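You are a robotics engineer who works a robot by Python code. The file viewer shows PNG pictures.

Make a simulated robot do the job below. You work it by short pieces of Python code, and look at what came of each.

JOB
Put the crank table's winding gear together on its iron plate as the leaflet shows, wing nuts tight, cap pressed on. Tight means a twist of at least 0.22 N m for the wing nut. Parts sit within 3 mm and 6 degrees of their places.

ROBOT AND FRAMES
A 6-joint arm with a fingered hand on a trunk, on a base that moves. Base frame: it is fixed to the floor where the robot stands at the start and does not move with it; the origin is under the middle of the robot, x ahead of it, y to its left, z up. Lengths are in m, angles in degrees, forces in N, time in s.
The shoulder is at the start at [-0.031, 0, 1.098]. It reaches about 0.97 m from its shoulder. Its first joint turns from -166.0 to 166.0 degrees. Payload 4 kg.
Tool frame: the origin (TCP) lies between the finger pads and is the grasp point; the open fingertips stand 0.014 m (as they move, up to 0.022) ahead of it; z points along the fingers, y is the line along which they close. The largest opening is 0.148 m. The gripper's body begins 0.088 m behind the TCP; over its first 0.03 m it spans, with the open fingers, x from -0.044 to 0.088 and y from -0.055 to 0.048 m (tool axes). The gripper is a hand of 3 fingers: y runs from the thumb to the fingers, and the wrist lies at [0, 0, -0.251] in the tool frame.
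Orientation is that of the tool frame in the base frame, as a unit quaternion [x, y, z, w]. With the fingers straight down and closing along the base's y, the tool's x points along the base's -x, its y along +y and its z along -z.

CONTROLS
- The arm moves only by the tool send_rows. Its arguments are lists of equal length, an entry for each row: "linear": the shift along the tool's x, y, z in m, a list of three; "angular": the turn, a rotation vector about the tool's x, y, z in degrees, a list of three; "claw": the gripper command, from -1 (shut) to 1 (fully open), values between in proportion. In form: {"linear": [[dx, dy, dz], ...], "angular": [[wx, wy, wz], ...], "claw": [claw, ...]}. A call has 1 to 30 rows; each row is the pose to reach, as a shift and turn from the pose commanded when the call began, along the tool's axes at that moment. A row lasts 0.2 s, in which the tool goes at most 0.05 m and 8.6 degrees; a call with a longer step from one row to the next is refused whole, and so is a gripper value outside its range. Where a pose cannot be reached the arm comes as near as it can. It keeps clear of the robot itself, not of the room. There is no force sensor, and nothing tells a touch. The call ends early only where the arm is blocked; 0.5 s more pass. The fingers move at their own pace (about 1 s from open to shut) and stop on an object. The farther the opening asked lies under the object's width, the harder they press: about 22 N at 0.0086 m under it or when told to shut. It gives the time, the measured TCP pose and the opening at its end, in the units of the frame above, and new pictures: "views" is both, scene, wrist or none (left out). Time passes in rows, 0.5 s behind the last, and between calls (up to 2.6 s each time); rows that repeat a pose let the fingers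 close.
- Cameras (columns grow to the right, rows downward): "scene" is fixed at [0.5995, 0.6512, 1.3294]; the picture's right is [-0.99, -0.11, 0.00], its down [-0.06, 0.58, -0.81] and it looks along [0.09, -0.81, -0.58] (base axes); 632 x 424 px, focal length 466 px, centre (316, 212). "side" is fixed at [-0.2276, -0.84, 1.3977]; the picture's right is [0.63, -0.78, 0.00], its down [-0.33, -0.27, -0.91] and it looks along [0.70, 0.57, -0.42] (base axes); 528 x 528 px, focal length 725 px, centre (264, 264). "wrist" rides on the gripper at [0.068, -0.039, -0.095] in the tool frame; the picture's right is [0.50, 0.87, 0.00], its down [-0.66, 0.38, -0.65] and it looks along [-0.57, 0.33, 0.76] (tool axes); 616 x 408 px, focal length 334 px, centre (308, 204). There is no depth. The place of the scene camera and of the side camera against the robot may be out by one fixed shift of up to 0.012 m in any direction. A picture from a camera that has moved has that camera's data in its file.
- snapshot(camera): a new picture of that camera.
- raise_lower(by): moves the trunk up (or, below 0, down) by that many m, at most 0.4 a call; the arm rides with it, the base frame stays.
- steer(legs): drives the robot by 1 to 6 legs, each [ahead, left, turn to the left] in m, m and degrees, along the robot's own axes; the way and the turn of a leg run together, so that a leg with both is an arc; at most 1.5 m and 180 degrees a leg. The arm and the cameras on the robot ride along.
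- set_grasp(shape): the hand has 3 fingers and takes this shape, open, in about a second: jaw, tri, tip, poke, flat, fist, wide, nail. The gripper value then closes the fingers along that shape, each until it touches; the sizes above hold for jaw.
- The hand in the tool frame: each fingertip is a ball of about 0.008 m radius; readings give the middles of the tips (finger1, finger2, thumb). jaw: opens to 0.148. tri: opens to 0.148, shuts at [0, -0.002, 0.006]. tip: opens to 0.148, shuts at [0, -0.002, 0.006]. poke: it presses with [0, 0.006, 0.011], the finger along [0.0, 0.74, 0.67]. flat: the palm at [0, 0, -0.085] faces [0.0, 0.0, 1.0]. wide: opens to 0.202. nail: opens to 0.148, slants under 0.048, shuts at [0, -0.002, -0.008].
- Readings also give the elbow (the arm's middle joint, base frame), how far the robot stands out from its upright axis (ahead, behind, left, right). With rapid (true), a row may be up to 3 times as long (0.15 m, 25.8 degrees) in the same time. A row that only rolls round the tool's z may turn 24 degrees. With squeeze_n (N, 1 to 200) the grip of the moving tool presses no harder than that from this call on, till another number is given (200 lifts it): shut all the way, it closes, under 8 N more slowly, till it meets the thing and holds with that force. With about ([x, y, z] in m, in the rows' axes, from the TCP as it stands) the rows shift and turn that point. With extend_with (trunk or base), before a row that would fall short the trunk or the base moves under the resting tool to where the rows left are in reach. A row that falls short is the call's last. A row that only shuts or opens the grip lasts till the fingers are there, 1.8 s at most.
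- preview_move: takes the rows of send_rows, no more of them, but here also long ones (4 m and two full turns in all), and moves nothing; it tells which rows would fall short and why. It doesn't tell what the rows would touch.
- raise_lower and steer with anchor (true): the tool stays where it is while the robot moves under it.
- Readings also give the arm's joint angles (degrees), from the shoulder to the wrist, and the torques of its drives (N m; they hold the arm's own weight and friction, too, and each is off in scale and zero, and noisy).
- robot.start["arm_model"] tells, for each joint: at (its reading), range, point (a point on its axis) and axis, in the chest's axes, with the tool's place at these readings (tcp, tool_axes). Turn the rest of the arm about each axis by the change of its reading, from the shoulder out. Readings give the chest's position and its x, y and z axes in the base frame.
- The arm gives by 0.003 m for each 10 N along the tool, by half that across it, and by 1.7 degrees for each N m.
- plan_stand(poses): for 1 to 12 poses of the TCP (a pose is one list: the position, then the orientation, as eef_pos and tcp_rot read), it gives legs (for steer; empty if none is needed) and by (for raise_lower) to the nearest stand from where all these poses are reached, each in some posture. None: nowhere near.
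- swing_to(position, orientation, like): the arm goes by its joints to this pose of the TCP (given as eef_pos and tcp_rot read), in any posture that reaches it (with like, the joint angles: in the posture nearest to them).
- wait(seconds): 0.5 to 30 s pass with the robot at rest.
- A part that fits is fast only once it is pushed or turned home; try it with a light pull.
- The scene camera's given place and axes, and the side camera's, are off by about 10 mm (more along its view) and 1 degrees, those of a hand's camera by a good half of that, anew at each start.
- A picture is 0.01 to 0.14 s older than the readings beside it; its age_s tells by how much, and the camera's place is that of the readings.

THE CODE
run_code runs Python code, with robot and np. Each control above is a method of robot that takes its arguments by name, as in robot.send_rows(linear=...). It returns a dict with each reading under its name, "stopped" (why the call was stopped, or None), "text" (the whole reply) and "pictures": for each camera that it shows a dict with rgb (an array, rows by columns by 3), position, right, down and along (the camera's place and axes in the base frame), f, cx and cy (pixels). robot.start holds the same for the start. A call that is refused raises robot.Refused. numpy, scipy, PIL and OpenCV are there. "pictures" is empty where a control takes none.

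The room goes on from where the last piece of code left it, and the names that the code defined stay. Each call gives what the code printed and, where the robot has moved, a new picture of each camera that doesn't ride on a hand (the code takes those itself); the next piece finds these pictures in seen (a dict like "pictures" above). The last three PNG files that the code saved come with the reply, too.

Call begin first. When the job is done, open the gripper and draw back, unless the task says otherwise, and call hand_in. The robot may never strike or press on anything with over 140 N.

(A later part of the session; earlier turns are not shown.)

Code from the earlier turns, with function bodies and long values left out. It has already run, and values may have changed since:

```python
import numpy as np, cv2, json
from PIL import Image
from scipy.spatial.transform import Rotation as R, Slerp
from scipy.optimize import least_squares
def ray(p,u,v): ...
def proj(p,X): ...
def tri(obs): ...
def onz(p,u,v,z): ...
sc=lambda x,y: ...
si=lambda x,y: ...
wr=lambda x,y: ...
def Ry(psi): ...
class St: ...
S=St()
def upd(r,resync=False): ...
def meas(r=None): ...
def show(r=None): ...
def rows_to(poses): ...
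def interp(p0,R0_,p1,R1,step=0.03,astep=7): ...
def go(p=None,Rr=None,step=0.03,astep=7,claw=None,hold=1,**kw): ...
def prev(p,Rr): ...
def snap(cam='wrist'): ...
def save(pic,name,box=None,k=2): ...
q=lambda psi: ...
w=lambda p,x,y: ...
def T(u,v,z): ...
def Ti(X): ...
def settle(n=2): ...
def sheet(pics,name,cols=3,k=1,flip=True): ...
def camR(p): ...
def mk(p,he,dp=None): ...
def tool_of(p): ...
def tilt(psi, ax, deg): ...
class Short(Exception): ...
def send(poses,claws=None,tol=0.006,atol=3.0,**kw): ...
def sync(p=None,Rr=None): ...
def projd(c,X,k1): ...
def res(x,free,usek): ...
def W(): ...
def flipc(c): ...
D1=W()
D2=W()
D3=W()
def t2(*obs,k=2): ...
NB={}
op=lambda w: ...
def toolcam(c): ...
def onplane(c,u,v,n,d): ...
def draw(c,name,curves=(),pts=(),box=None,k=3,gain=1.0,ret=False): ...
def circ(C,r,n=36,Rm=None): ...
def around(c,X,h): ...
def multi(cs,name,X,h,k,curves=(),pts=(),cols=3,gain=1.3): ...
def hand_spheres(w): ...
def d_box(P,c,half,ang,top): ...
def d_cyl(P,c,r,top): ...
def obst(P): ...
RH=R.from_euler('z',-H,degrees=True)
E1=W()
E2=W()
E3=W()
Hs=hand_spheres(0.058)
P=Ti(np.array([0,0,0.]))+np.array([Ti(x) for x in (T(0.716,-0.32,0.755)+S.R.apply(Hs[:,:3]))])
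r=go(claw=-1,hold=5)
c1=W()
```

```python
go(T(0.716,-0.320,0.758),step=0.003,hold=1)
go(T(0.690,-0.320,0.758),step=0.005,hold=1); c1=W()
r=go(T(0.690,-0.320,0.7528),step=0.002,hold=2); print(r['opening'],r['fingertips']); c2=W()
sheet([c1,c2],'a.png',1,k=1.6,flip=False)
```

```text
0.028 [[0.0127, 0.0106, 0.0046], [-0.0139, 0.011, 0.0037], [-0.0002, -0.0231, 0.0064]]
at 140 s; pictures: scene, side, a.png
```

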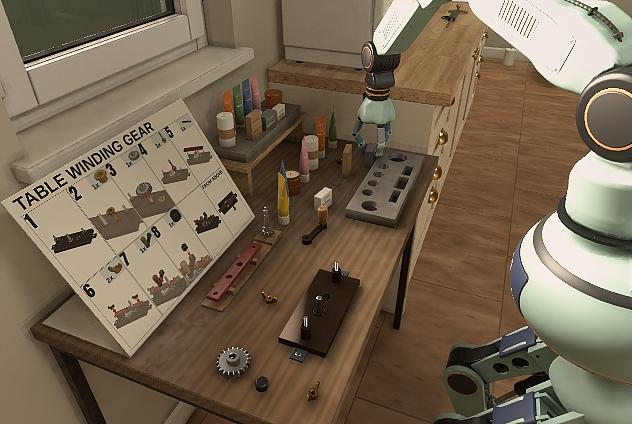

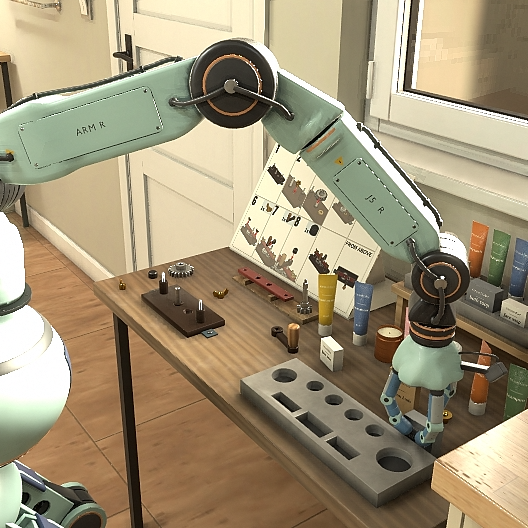

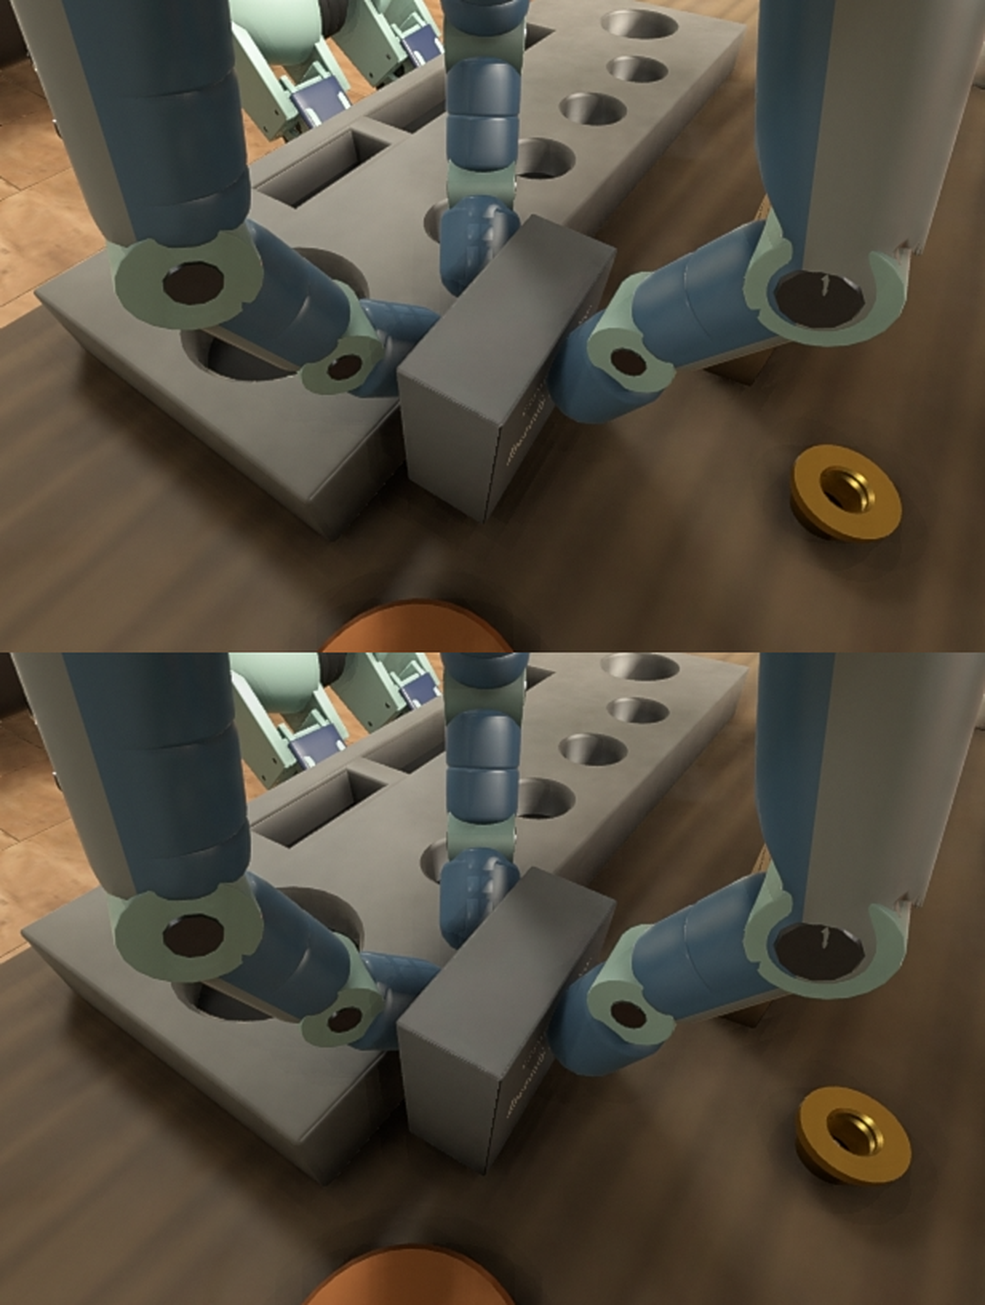

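```python
def grip(ws,**kw):
    return send([(S.p,S.R)]*len(ws),[max(-1,op(x)) for x in ws],**kw)
r=grip([0.02,0.028,0.034,0.04,0.048,0.058,0.058]); print(r['opening'])
c1=W()
go(T(0.690,-0.320,0.80),step=0.01); go(T(0.70,-0.30,0.88))
go(Rr=-190,astep=12); go(T(0.76,-0.285,0.89),-97,astep=12,claw=op(0.033)); 
go(T(0.7774,-0.291,0.87),-97,hold=3); c2=W(); show()
save(c1,'a.png'); draw(c2,'b.png',[circ(T(0.7774,-0.291,0.722),0.012)],k=2)
```

```text
0.0563
Traceback (most recent call last):
  File "code26", line 7, in <module>
    go(Rr=-190,astep=12); go(T(0.76,-0.285,0.89),-97,astep=12,claw=op(0.033));
                          ~~^^^^^^^^^^^^^^^^^^^^^^^^^^^^^^^^^^^^^^^^^^^^^^^^^
  File "code4", line 52, in go
    return send(poses,[c]*len(poses),**kw)
  File "code14", line 12, in send
    r=robot.send_rows(linear=lin,angular=ang,claw=[float(c) for c in cl],**kw)
Refused: row 1 steps farther than a row can; nothing moved
at 147 s; pictures: scene, side
```

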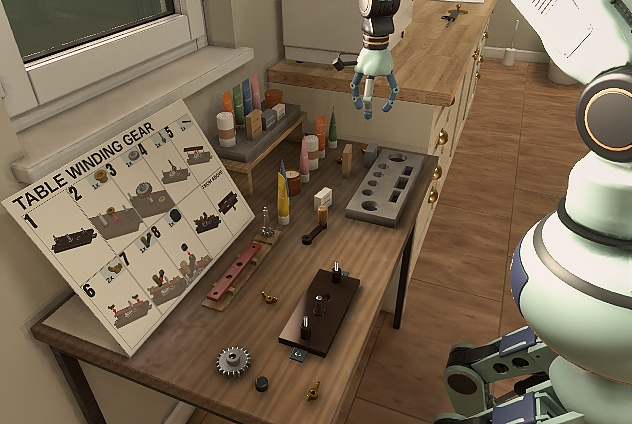

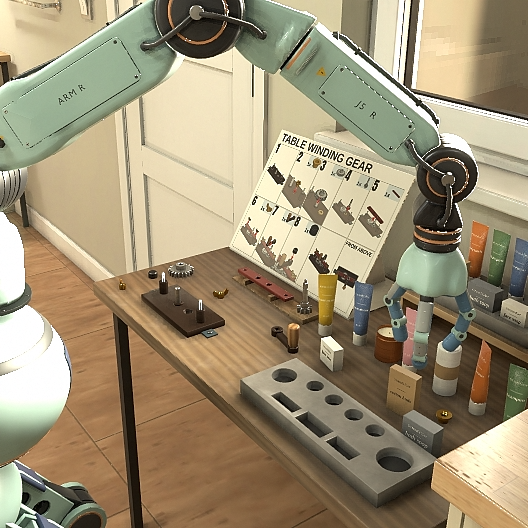

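```python
go(T(0.76,-0.285,0.89),-97,astep=8,claw=op(0.033)); 
go(T(0.7774,-0.291,0.87),-97,hold=3); c2=W(); show()
save(c1,'a.png'); draw(c2,'b.png',[circ(T(0.7774,-0.291,0.722),0.012)],k=2)
```

```text
t 150.6 pos [ 0.6718 -0.4875  0.8695] err mm [ 0.4  0.7 -0.5] rot err [ 0.25  0.07 -0.22] open 0.0334 stopped None
  q [35.4, 53.2, 0.0, 57.6, 5.9, 62.3, -46.2] tau [1.79, -24.49, 1.93, -5.08, 0.02, -0.15, 0.12]
at 151 s; pictures: scene, side, a.png, b.png
```

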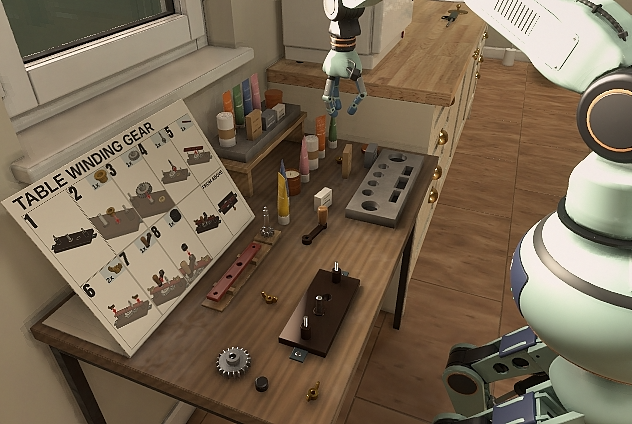

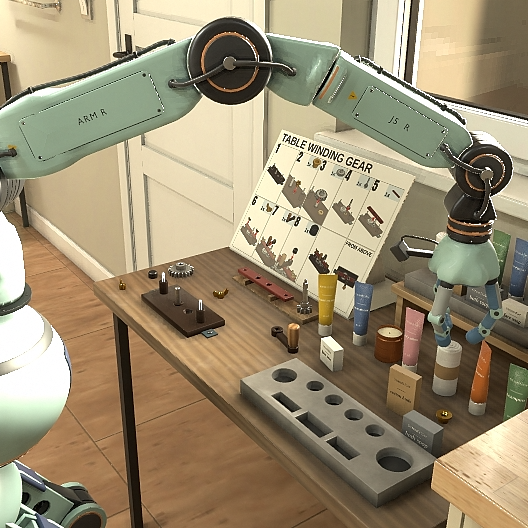

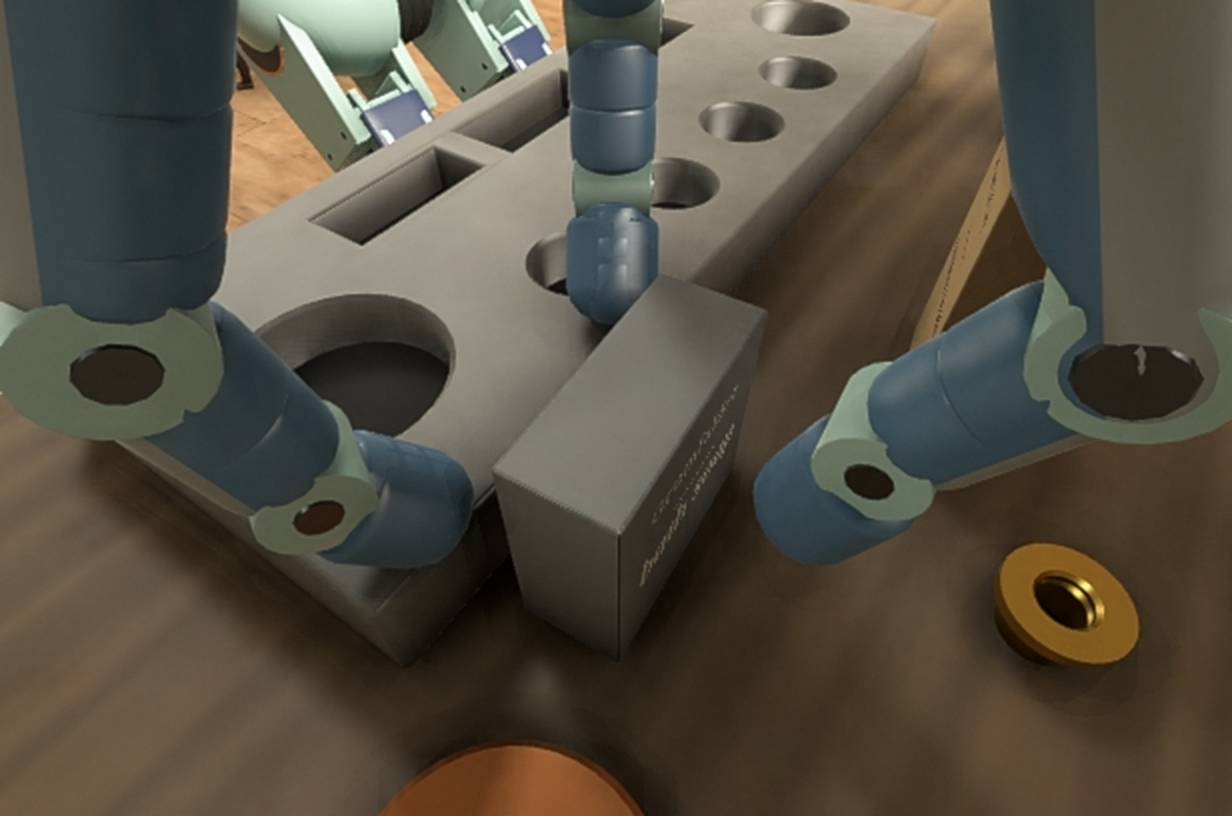

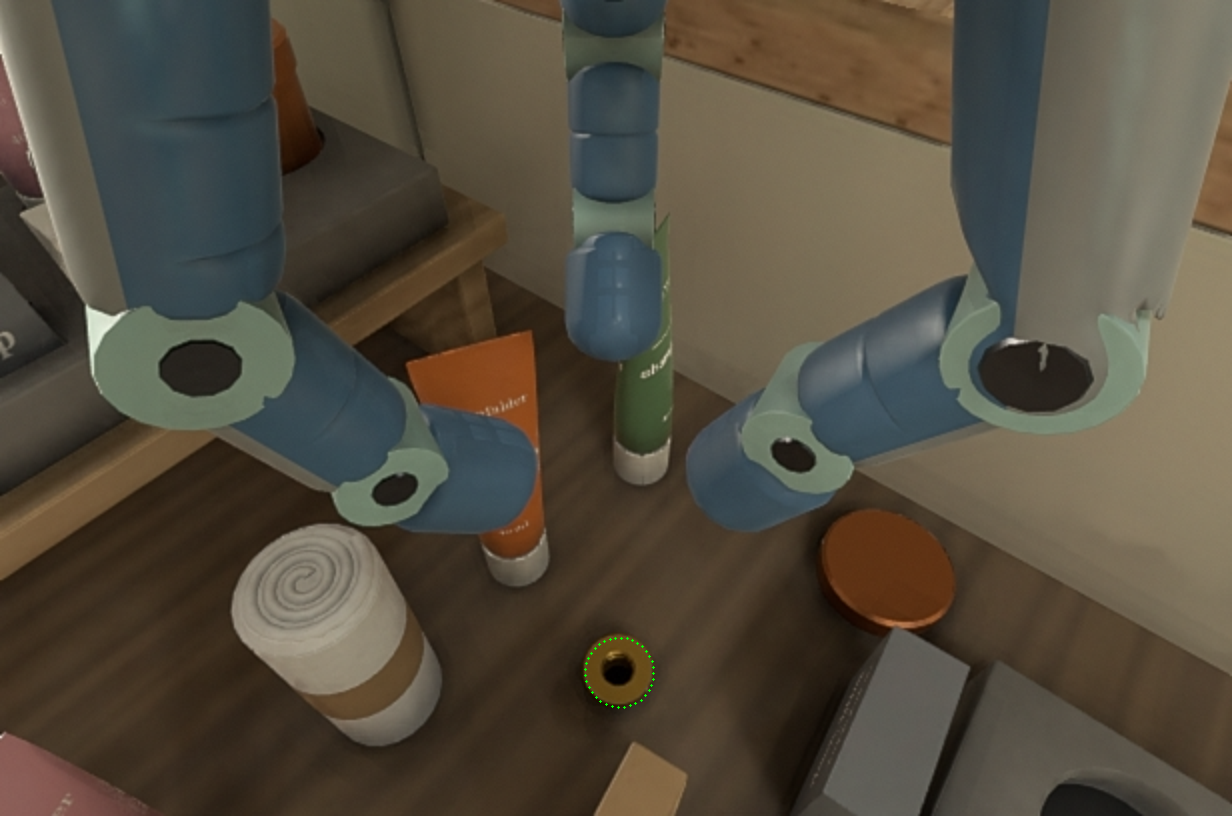

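```python
from scipy.ndimage import map_coordinates, gaussian_filter
def edge_search(c,P,Tn,rng=3.0,chan=None,pol=0):
    """P: Nx3 pts, Tn: Nx3 tangents. returns found uv, normals, strength"""
    key='_g'
    if key not in c: c[key]=np.stack([gaussian_filter(np.sqrt(c['rgb'][...,i].astype(float)+8)*16,0.6) for i in range(3)],-1)
    g=c[key]
    uv=proj(c,P); t=proj(c,P+Tn*1e-4)-uv; t/=np.linalg.norm(t,axis=1)[:,None]; n=np.stack([t[:,1],-t[:,0]],1)
    ss=np.arange(-rng-0.5,rng+0.51,0.25)
    pr=0
    for o in (-0.7,0,0.7):
        xy=uv[:,None]+n[:,None]*ss[None,:,None]+t[:,None]*o
        pr=pr+np.stack([map_coordinates(g[...,i],[xy[...,1],xy[...,0]],order=1,mode='nearest') for i in range(3)],-1)/3
    d=pr[:,4:]-pr[:,:-4]; sm=ss[2:-2]
    if chan is not None: m=d@np.array(chan,float); m=np.abs(m) if pol==0 else m*pol
    else: m=np.linalg.norm(d,axis=-1)
    j=np.argmax(m,1); ok=(j>0)&(j<len(sm)-1); j=np.clip(j,1,len(sm)-2); i=np.arange(len(j))
    a,b,c_=m[i,j-1],m[i,j],m[i,j+1]; off=np.clip(0.5*(a-c_)/np.minimum(a-2*b+c_,-1e-9),-1,1)
    s_=sm[j]+off*0.25
    ins=(uv[:,0]>3)&(uv[:,0]<g.shape[1]-4)&(uv[:,1]>3)&(uv[:,1]<g.shape[0]-4)
    return uv+n*s_[:,None],n,b*ok*ins
def fit_edges(cs,model,x0,rngs=(4,2.5,1.5),thr=6,prior=None,**kw):
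    x=np.array(x0,float)
    for rng in rngs:
        M=[]
        for c in cs:
            P,Tn=model(x,c); uv,n,st=edge_search(c,P,Tn,rng,**kw); M.append((uv,n,st>thr))
        def f(x):
            r=[(((proj(c,model(x,c)[0])-uv)*n).sum(1))[ok] for c,(uv,n,ok) in zip(cs,M)]
            if prior is not None: r.append((x-np.array(x0))/np.array(prior)*0.3)
            return np.concatenate(r)
        s=least_squares(f,x,loss='cauchy',f_scale=0.4,x_scale=1e-3); x=s.x
    return x,np.median(np.abs(s.fun)),len(s.fun)
def cmodel(C,r,a0=0,a1=360,n=48,Rm=None):
    a=np.radians(np.linspace(a0,a1,n,endpoint=False)); P=np.stack([np.cos(a),np.sin(a),0*a],1); Tn=np.stack([-np.sin(a),np.cos(a),0*a],1)
    if Rm is not None: P=Rm.apply(P);Tn=Rm.apply(Tn)
    return np.asarray(C)+P*r,Tn
cb=[c2]
for z in [0.82,0.78,0.755]:
    go(T(0.7774,-0.291,z),step=0.012,hold=2); cb.append(W())
show()
x,e,n=fit_edges(cb+[E1,E3,c1],lambda x,c:cmodel(x[:3],x[3]),[*T(0.7774,-0.291,0.722),0.012],rngs=(6,4,3),chan=[1,0,-1]); print(Ti(x[:3]),x[3],e,n)
for c in cb+[E1,E3,c1]:
    y,e,n=fit_edges([c],lambda y,c:cmodel([y[0],y[1],x[2]],y[2]),[x[0],x[1],x[3]],rngs=(5,3,2),chan=[1,0,-1]); print(Ti(np.array([y[0],y[1],x[2]])),y[2],e,n,Ti(c['tp']-c['cp'])*1000)
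draw(cb[-1],'a.png',[circ(x[:3],x[3])],k=2)
```

```text
t 154.6 pos [ 0.6729 -0.4874  0.7538] err mm [ 1.5  0.8 -1.2] rot err [ 0.25  0.07 -0.22] open 0.0334 stopped None
  q [34.5, 64.5, 0.0, 54.6, 6.3, 53.9, -46.3] tau [2.52, -25.57, 1.34, -5.53, -0.08, 0.04, 0.09]
[ 0.778  -0.2919  0.7211] 0.012628763136372772 0.5762232982031791 285
[ 0.7789 -0.2913  0.7211] 0.012691318046736844 0.19972551394174812 47 [0.5213 1.5859 1.3809]
[ 0.7781 -0.292   0.7211] 0.012713625247905397 0.21073232171933381 48 [0.2804 0.5882 0.6421]
[ 0.7783 -0.2919  0.7211] 0.01248466976203716 0.21381346228712284 41 [ 1.4178  0.0848 -0.8612]
numpy/_core/fromnumeric.py:3860: RuntimeWarning: Mean of empty slice.
  return _methods._mean(a, axis=axis, dtype=dtype,
numpy/_core/_methods.py:144: RuntimeWarning: invalid value encountered in scalar divide
  ret = ret.dtype.type(ret / rcount)
[ 0.778  -0.2919  0.7211] 0.012628763136372772 nan 0 [ 0.1955  0.7419 -1.1928]
[ 0.7774 -0.2916  0.7211] 0.012800872259951284 0.22719819978472372 48 [0.0905 0.5304 1.6439]
[ 0.7768 -0.2916  0.7211] 0.012786028536864053 0.22173763707264346 47 [ 0.7568 -0.2436  1.582 ]
[ 0.7779 -0.2919  0.7211] 0.012694895809988851 0.35322543658978633 47 [1.8924 0.8937 0.644 ]
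at 155 s; pictures: scene, side, a.png
```

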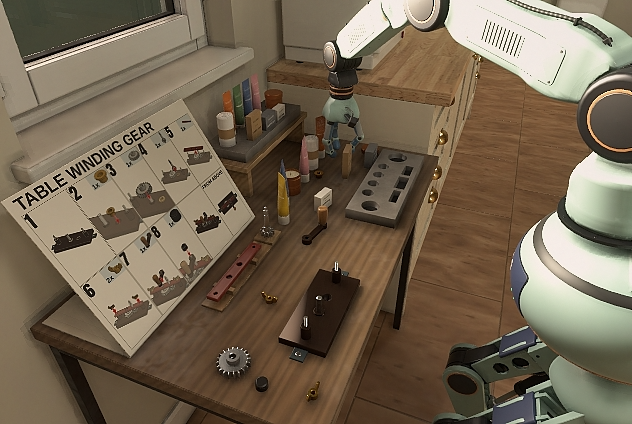

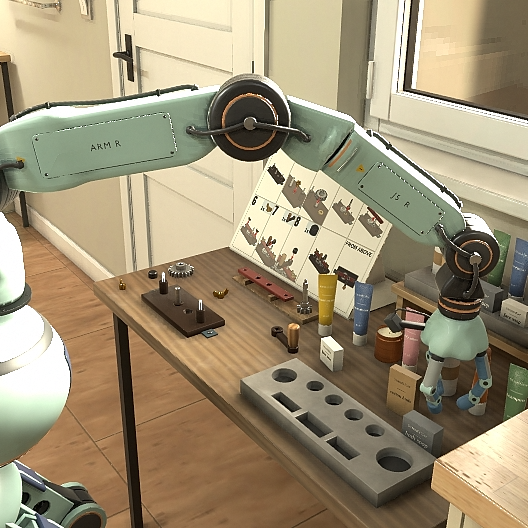

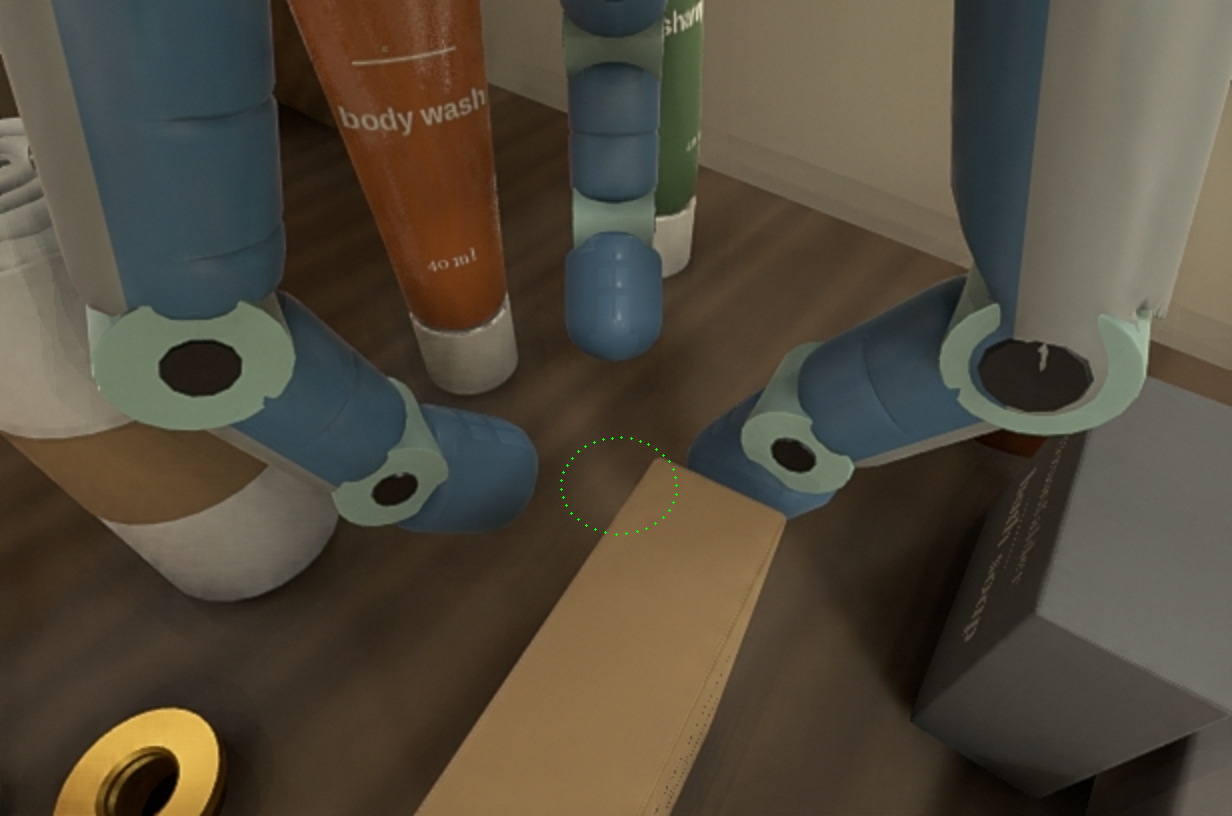

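```python
sheet(cb,'a.png',2,flip=False)
print(Ti(onz(cb[-1],70,395,0.721)))
c3=W(); save(c3,'b.png')
sd=snap('side'); scn=snap('scene')
im=np.hstack([np.array(Image.fromarray(sd['rgb'][300:460,360:520]).resize((800,800),Image.LANCZOS)),np.array(Image.fromarray(scn['rgb'][80:220,270:410]).resize((800,800),Image.LANCZOS))])
Image.fromarray(im).save('c.png')
```

```text
[ 0.8018 -0.197   0.721 ]
at 155 s; pictures: a.png, b.png, c.png
```

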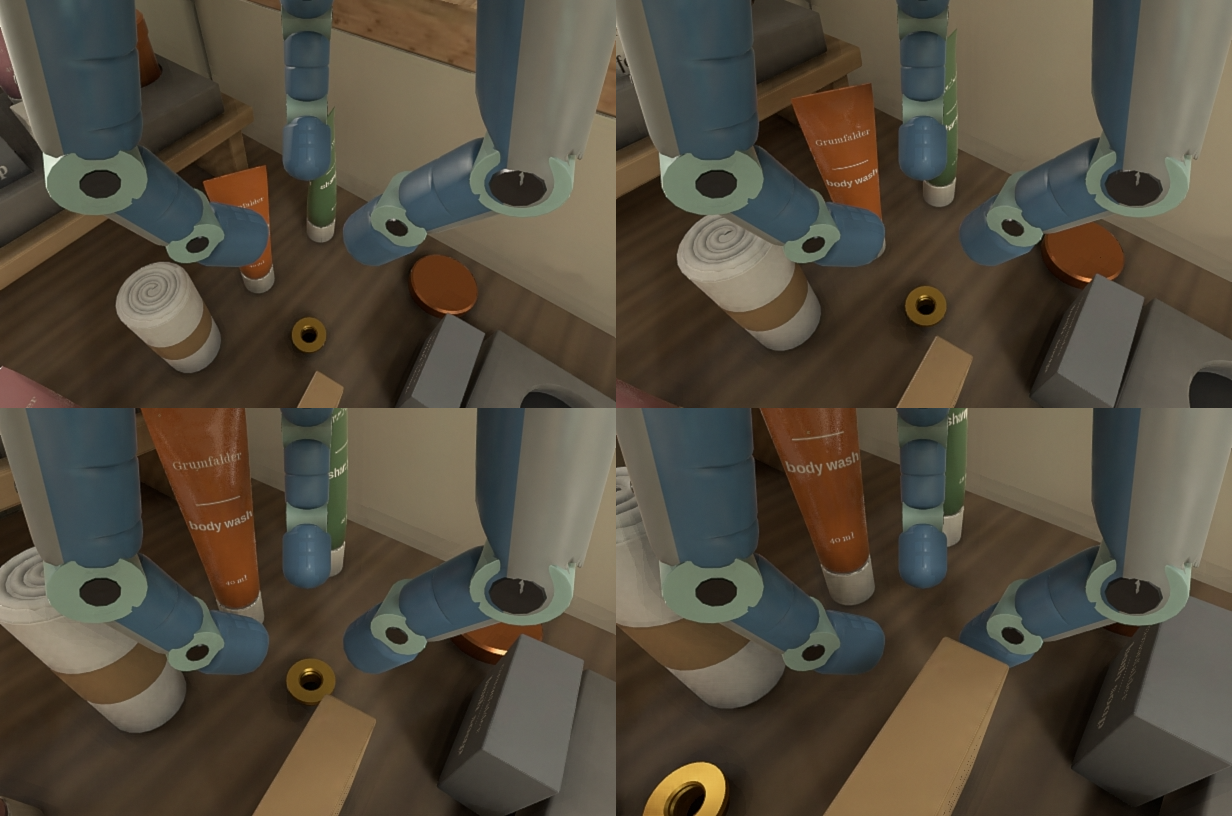

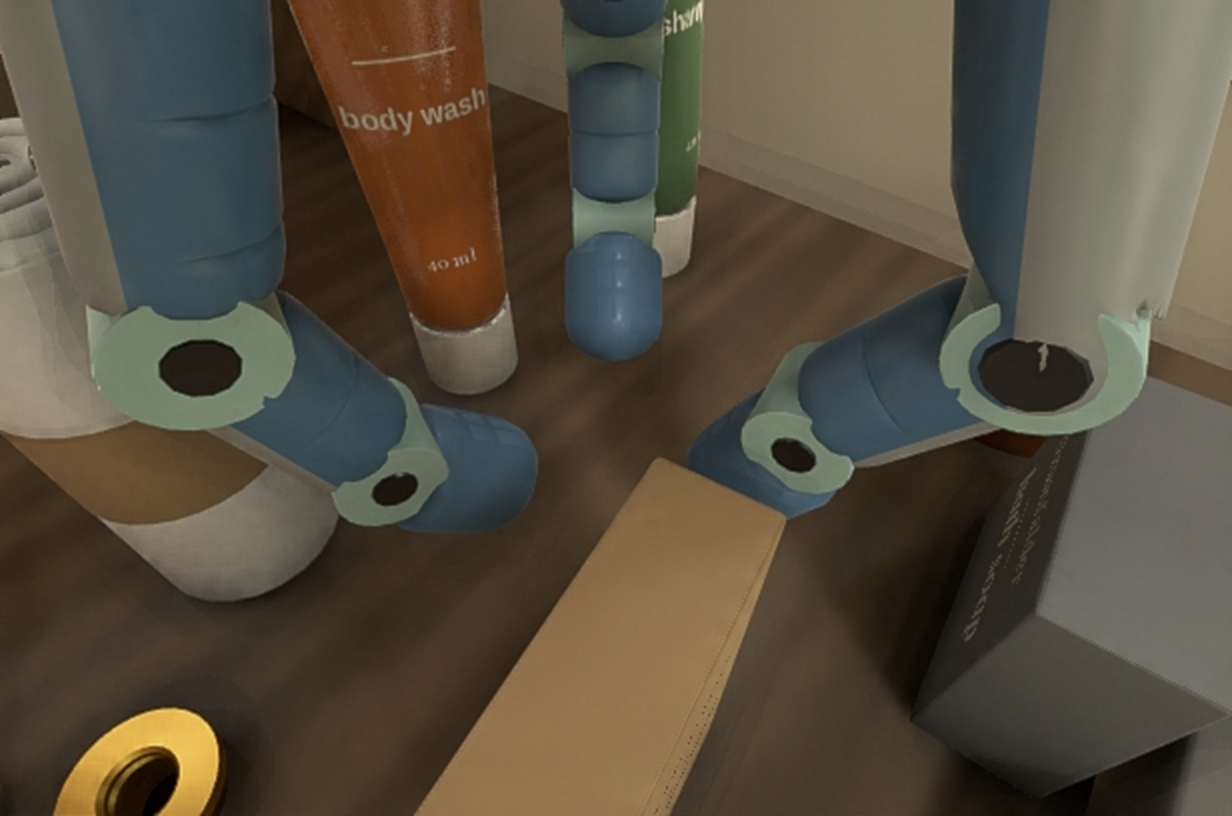

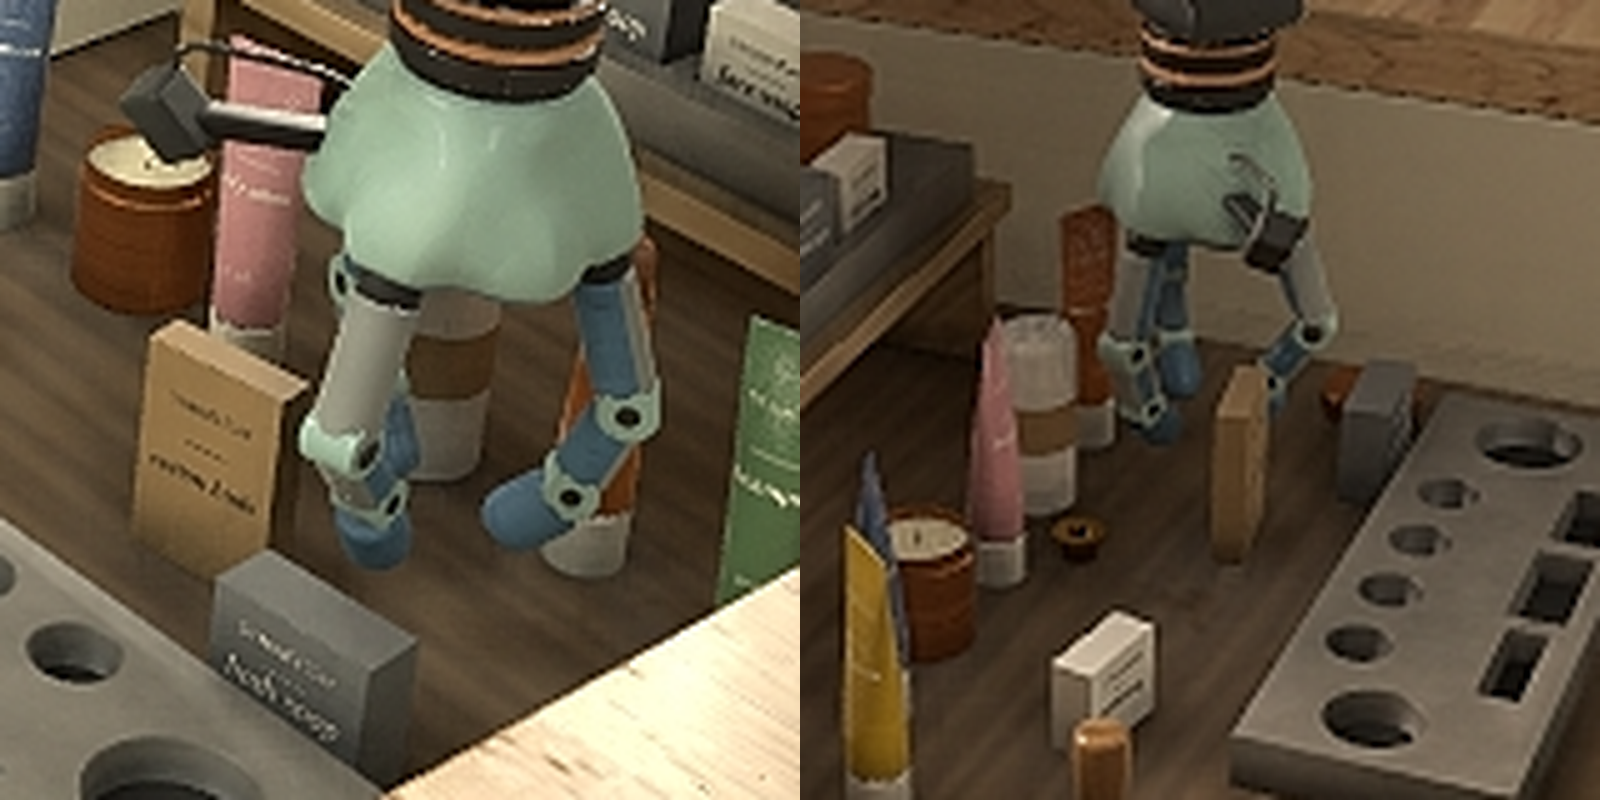

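```python
go(T(0.7774,-0.291,0.88),step=0.012)
go(T(0.785,-0.20,0.885),-97,hold=3); E4=W()
go(T(0.785,-0.17,0.89),-45.5,hold=3,astep=8); E5=W()
go(T(0.785,-0.20,0.89),10,hold=3,astep=8); E6=W(); show()
save(E4,'a.png');save(E5,'b.png');save(E6,'c.png')
```

```text
t 162.9 pos [ 0.7036 -0.4023  0.8904] err mm [0.6 0.2 0.4] rot err [ 0.21  0.25 -0.02] open 0.0334 stopped None
  q [28.2, 44.1, 0.0, 71.4, 5.0, 57.1, -146.1] tau [1.16, -22.68, 1.47, -5.42, -0.2, -0.17, 0.26]
at 163 s; pictures: scene, side, a.png, b.png, c.png
```

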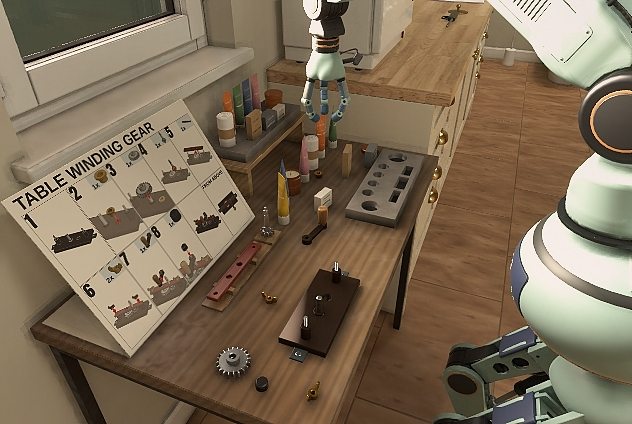

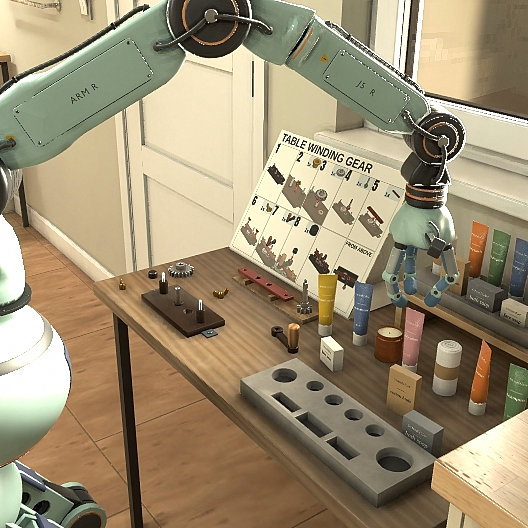

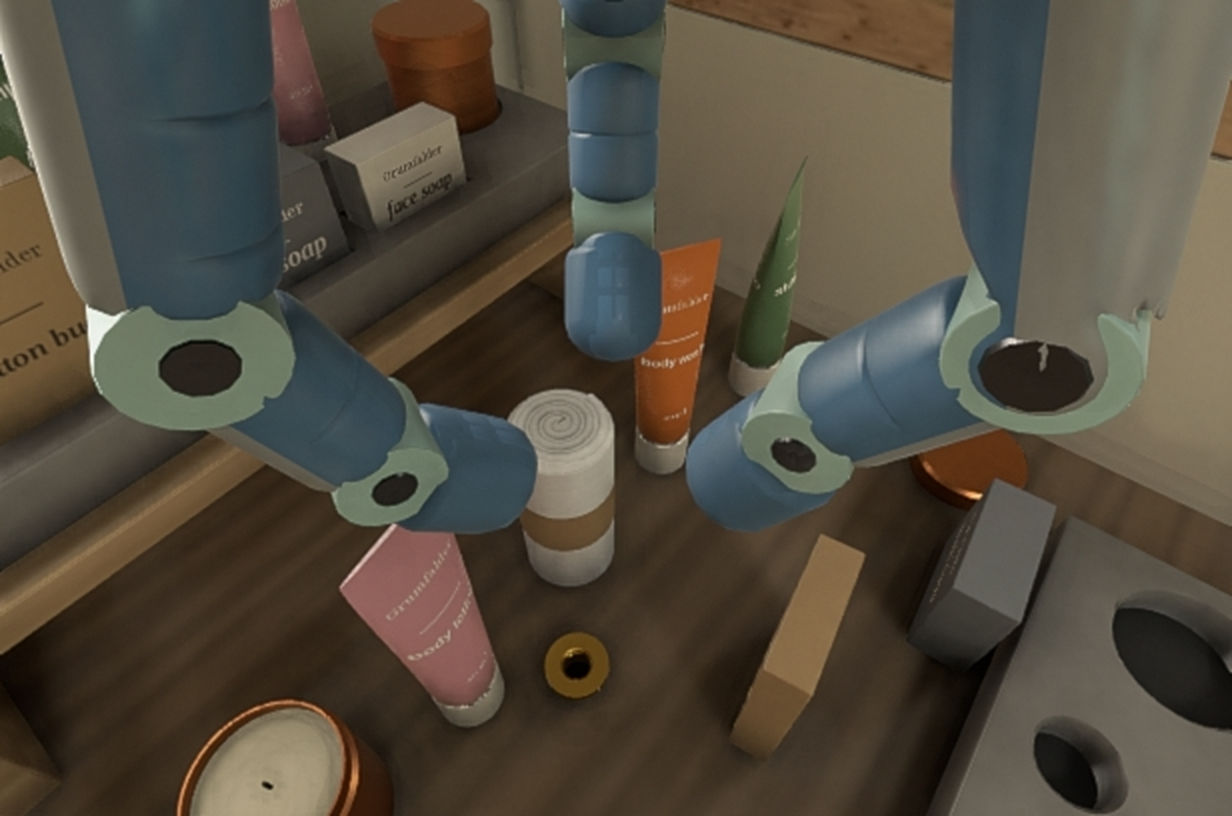

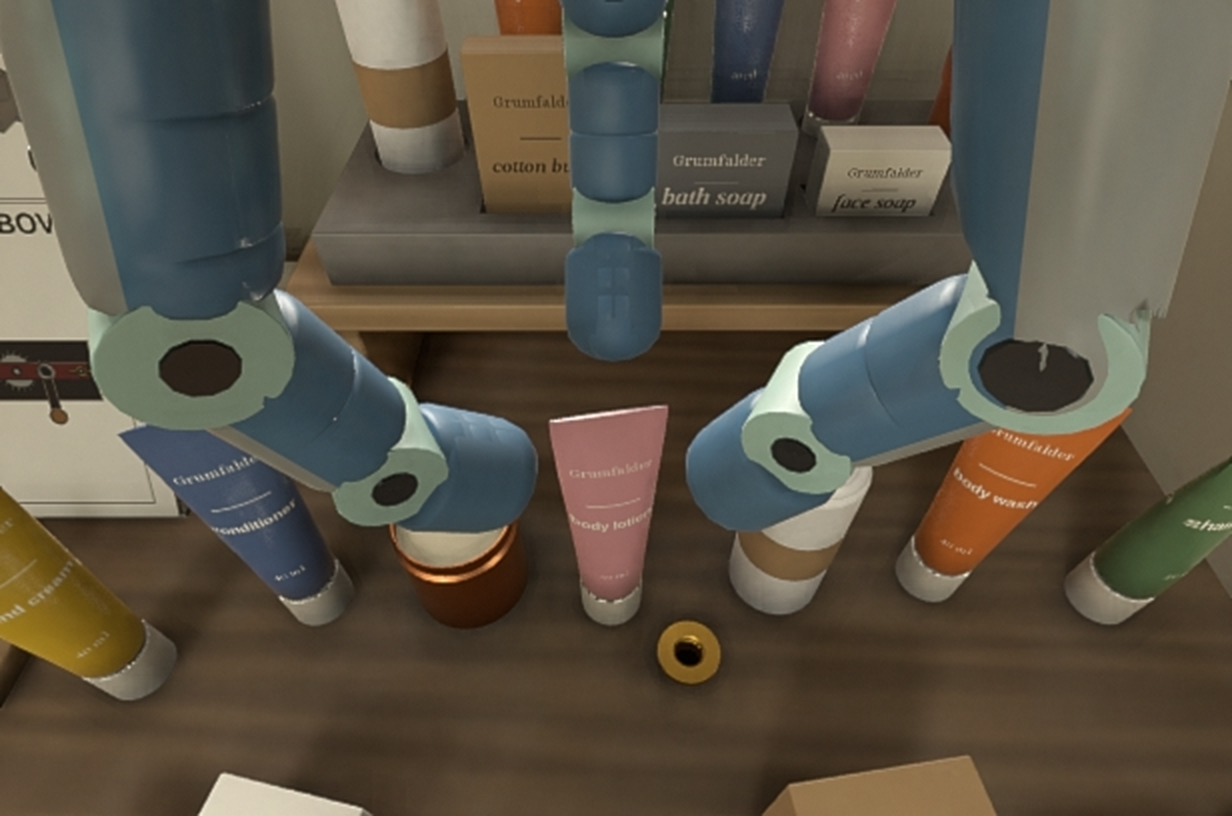

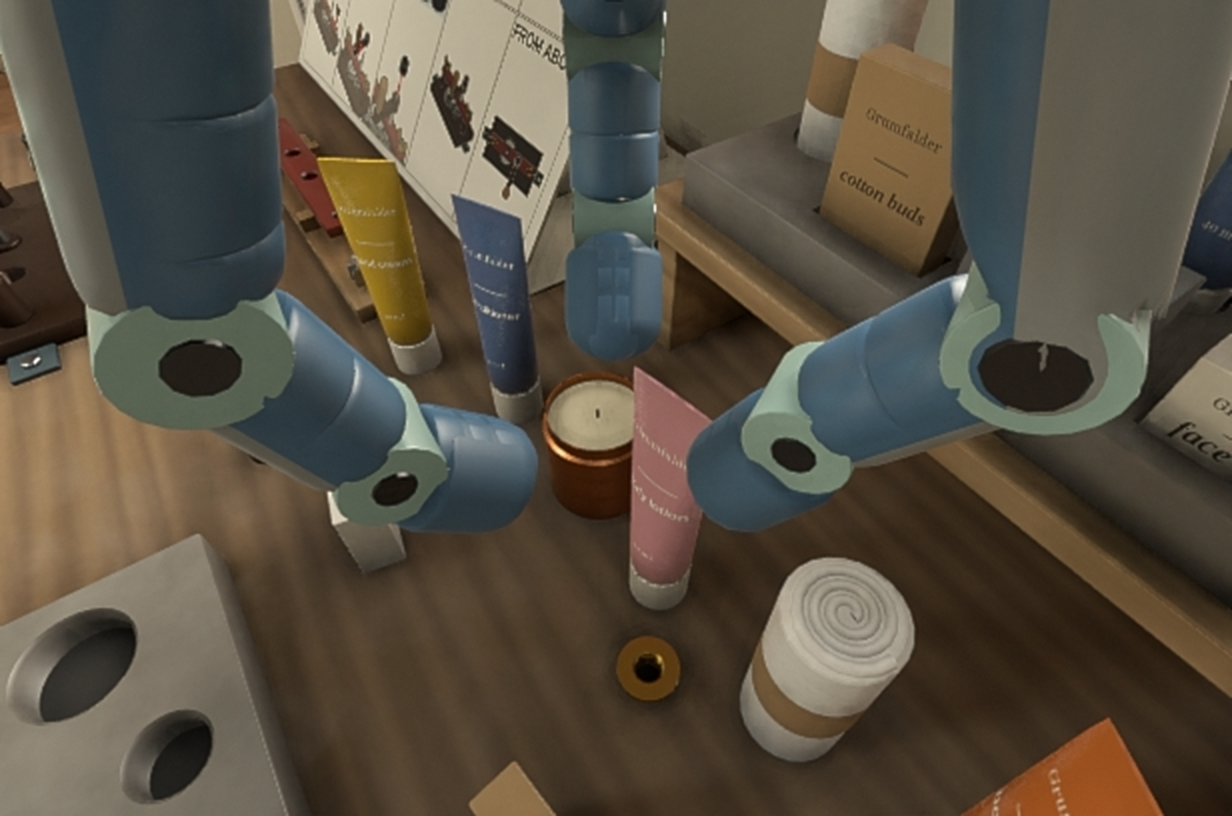

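```python
x,e,n=fit_edges([E4,E5,E6],lambda x,c:cmodel(x[:3],x[3]),[*t2((E4,577,665),(E5,689,652),(E6,648,668))[0],0.0126],chan=[1,0,-1]); print(Ti(x[:3]),x[3],e,n)
for n,o in dict(pk2=[(E4,340,589),(E5,551,420),(E6,636,367)],pk1=[(E5,668,405),(D3,356,503),(D1,217,636)],towel=[(E4,560,421),(E6,849,612),(D3,514,532)],wick=[(E4,267,786),(E6,597,410)],
   b_bL=[(E4,763,668),(E5,791,785),(E6,515,762)],s1=[(E4,996,479),(c2,893,627)],s2=[(E4,1056,505),(c2,970,666)]).items():
    X,e=t2(*o);print(n,Ti(X),e)
def obst(P):
    return dict(buds=d_box(P,[0.7395,-0.2395],[0.008,0.0255],8,0.786),soap=d_box(P,[0.6965,-0.3196],[0.012,0.028],3.5,0.760),
     towel=d_cyl(P,[0.840,-0.2365],0.020,0.798),ortop=d_box(P,[0.839,-0.303],[0.004,0.018],-27,0.835),
     pinktop=d_box(P,[0.828,-0.1667],[0.003,0.0175],11,0.835),pinkmid=d_box(P,[0.828,-0.1667],[0.007,0.016],11,0.80),pinkb=d_cyl(P,[0.828,-0.1667],0.0125,0.77),candle=d_cyl(P,[0.832,-0.108],0.025,0.762),
     fsoap=d_box(P,[0.73,-0.07],[0.012,0.025],-15,0.75),blue=d_cyl(P,[0.83,-0.05],0.018,0.835))
bushT=Ti(x[:3]); Hs=hand_spheres(0.033); allr=[]
for psi in range(-190,40,5):
    for tl in [8,12,15,18,22]:
      for az in range(130,240,10):
        dirn=np.array([np.cos(np.radians(az)),np.sin(np.radians(az)),0])
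        Rt=R.from_rotvec(np.cross([0,0,1],dirn)*tl,degrees=True)*RH*Ry(psi)
        P=bushT+Rt.apply(Hs[:,:3]-[0,0,0.006])
        up=Rt.apply([0,0,-1.])
        PP=P[None]+np.linspace(0,0.12,13)[:,None,None]*up
        o={k:(v-Hs[:,3]).min() for k,v in obst(PP).items()}
        allr.append((min(o.values()),psi,tl,az,{k:round(float(v)*1000) for k,v in o.items()}))
for tl in [8,12,15,18,22]:
    for b in sorted([a for a in allr if a[2]==tl],key=lambda a:-a[0])[:3]: print(round(b[0]*1000,1),b[1:])
```

```text
[ 0.8031 -0.1977  0.7179] 0.01305823631058458 0.2490706520626505 125
pk2 [ 0.8278 -0.1503  0.83  ] [array([ 0.2, -1. ]), array([-0.5,  0.9]), array([ 0.2, -0.3])]
pk1 [ 0.8309 -0.1837  0.8334] [array([-1.4,  0.4]), array([ 0.4, -0.2]), array([ 0.2, -0.9])]
towel [ 0.8391 -0.2373  0.7989] [array([0.2, 0.1]), array([-1.5, -1.4]), array([ 1.3, -0.3])]
wick [ 0.8396 -0.1063  0.7584] [array([-0.2, -0.2]), array([-0.1,  0.1])]
b_bL [ 0.7434 -0.2147  0.7829] [array([ 0.4, -0.5]), array([-0.7,  0.4]), array([ 0.3, -0.1])]
s1 [ 0.7108 -0.3451  0.7576] [array([-0.7, -0.4]), array([0.9, 0.6])]
s2 [ 0.6878 -0.3496  0.7551] [array([0., 0.]), array([-0., -0.])]
-3.7 (-155, 8, 210, {'buds': 16, 'soap': 72, 'towel': 12, 'ortop': 47, 'pinktop': -4, 'pinkmid': 0, 'pinkb': 4, 'candle': 48, 'fsoap': 59, 'blue': 36})
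-3.7 (-35, 8, 210, {'buds': 16, 'soap': 68, 'towel': 12, 'ortop': 47, 'pinktop': -4, 'pinkmid': 0, 'pinkb': 4, 'candle': 48, 'fsoap': 59, 'blue': 93})
-3.7 (-150, 8, 230, {'buds': 21, 'soap': 76, 'towel': 9, 'ortop': 42, 'pinktop': -4, 'pinkmid': -2, 'pinkb': 2, 'candle': 47, 'fsoap': 63, 'blue': 38})
2.7 (-165, 12, 190, {'buds': 3, 'soap': 63, 'towel': 7, 'ortop': 55, 'pinktop': 3, 'pinkmid': 4, 'pinkb': 8, 'candle': 43, 'fsoap': 54, 'blue': 38})
2.7 (-45, 12, 190, {'buds': 3, 'soap': 63, 'towel': 7, 'ortop': 55, 'pinktop': 3, 'pinkmid': 4, 'pinkb': 8, 'candle': 43, 'fsoap': 54, 'blue': 92})
2.4 (-45, 12, 200, {'buds': 3, 'soap': 62, 'towel': 4, 'ortop': 52, 'pinktop': 2, 'pinkmid': 4, 'pinkb': 8, 'candle': 43, 'fsoap': 56, 'blue': 94})
1.1 (-40, 15, 210, {'buds': 3, 'soap': 60, 'towel': 4, 'ortop': 49, 'pinktop': 1, 'pinkmid': 2, 'pinkb': 6, 'candle': 46, 'fsoap': 58, 'blue': 101})
1.0 (-160, 15, 200, {'buds': 2, 'soap': 61, 'towel': 7, 'ortop': 54, 'pinktop': 1, 'pinkmid': 2, 'pinkb': 6, 'candle': 46, 'fsoap': 56, 'blue': 42})
1.0 (-40, 15, 200, {'buds': 2, 'soap': 61, 'towel': 7, 'ortop': 54, 'pinktop': 1, 'pinkmid': 2, 'pinkb': 6, 'candle': 46, 'fsoap': 56, 'blue': 99})
-0.9 (-155, 18, 220, {'buds': 5, 'soap': 60, 'towel': 3, 'ortop': 45, 'pinktop': -1, 'pinkmid': 0, 'pinkb': 4, 'candle': 48, 'fsoap': 62, 'blue': 55})
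-0.9 (-35, 18, 220, {'buds': 5, 'soap': 49, 'towel': 3, 'ortop': 45, 'pinktop': -1, 'pinkmid': 0, 'pinkb': 4, 'candle': 48, 'fsoap': 62, 'blue': 106})
-0.9 (-35, 18, 230, {'buds': 8, 'soap': 47, 'towel': -1, 'ortop': 38, 'pinktop': -1, 'pinkmid': 0, 'pinkb': 4, 'candle': 49, 'fsoap': 65, 'blue': 107})
-0.5 (-155, 22, 220, {'buds': 1, 'soap': 54, 'towel': 1, 'ortop': 45, 'pinktop': -1, 'pinkmid': 0, 'pinkb': 5, 'candle': 48, 'fsoap': 63, 'blue': 63})
-0.5 (-35, 22, 220, {'buds': 1, 'soap': 43, 'towel': 1, 'ortop': 45, 'pinktop': -1, 'pinkmid': 0, 'pinkb': 5, 'candle': 48, 'fsoap': 63, 'blue': 107})
-2.3 (-155, 22, 210, {'buds': -2, 'soap': 54, 'towel': 5, 'ortop': 52, 'pinktop': -1, 'pinkmid': 0, 'pinkb': 5, 'candle': 48, 'fsoap': 60, 'blue': 57})
at 163 s; pictures: none, as the robot has not moved
```

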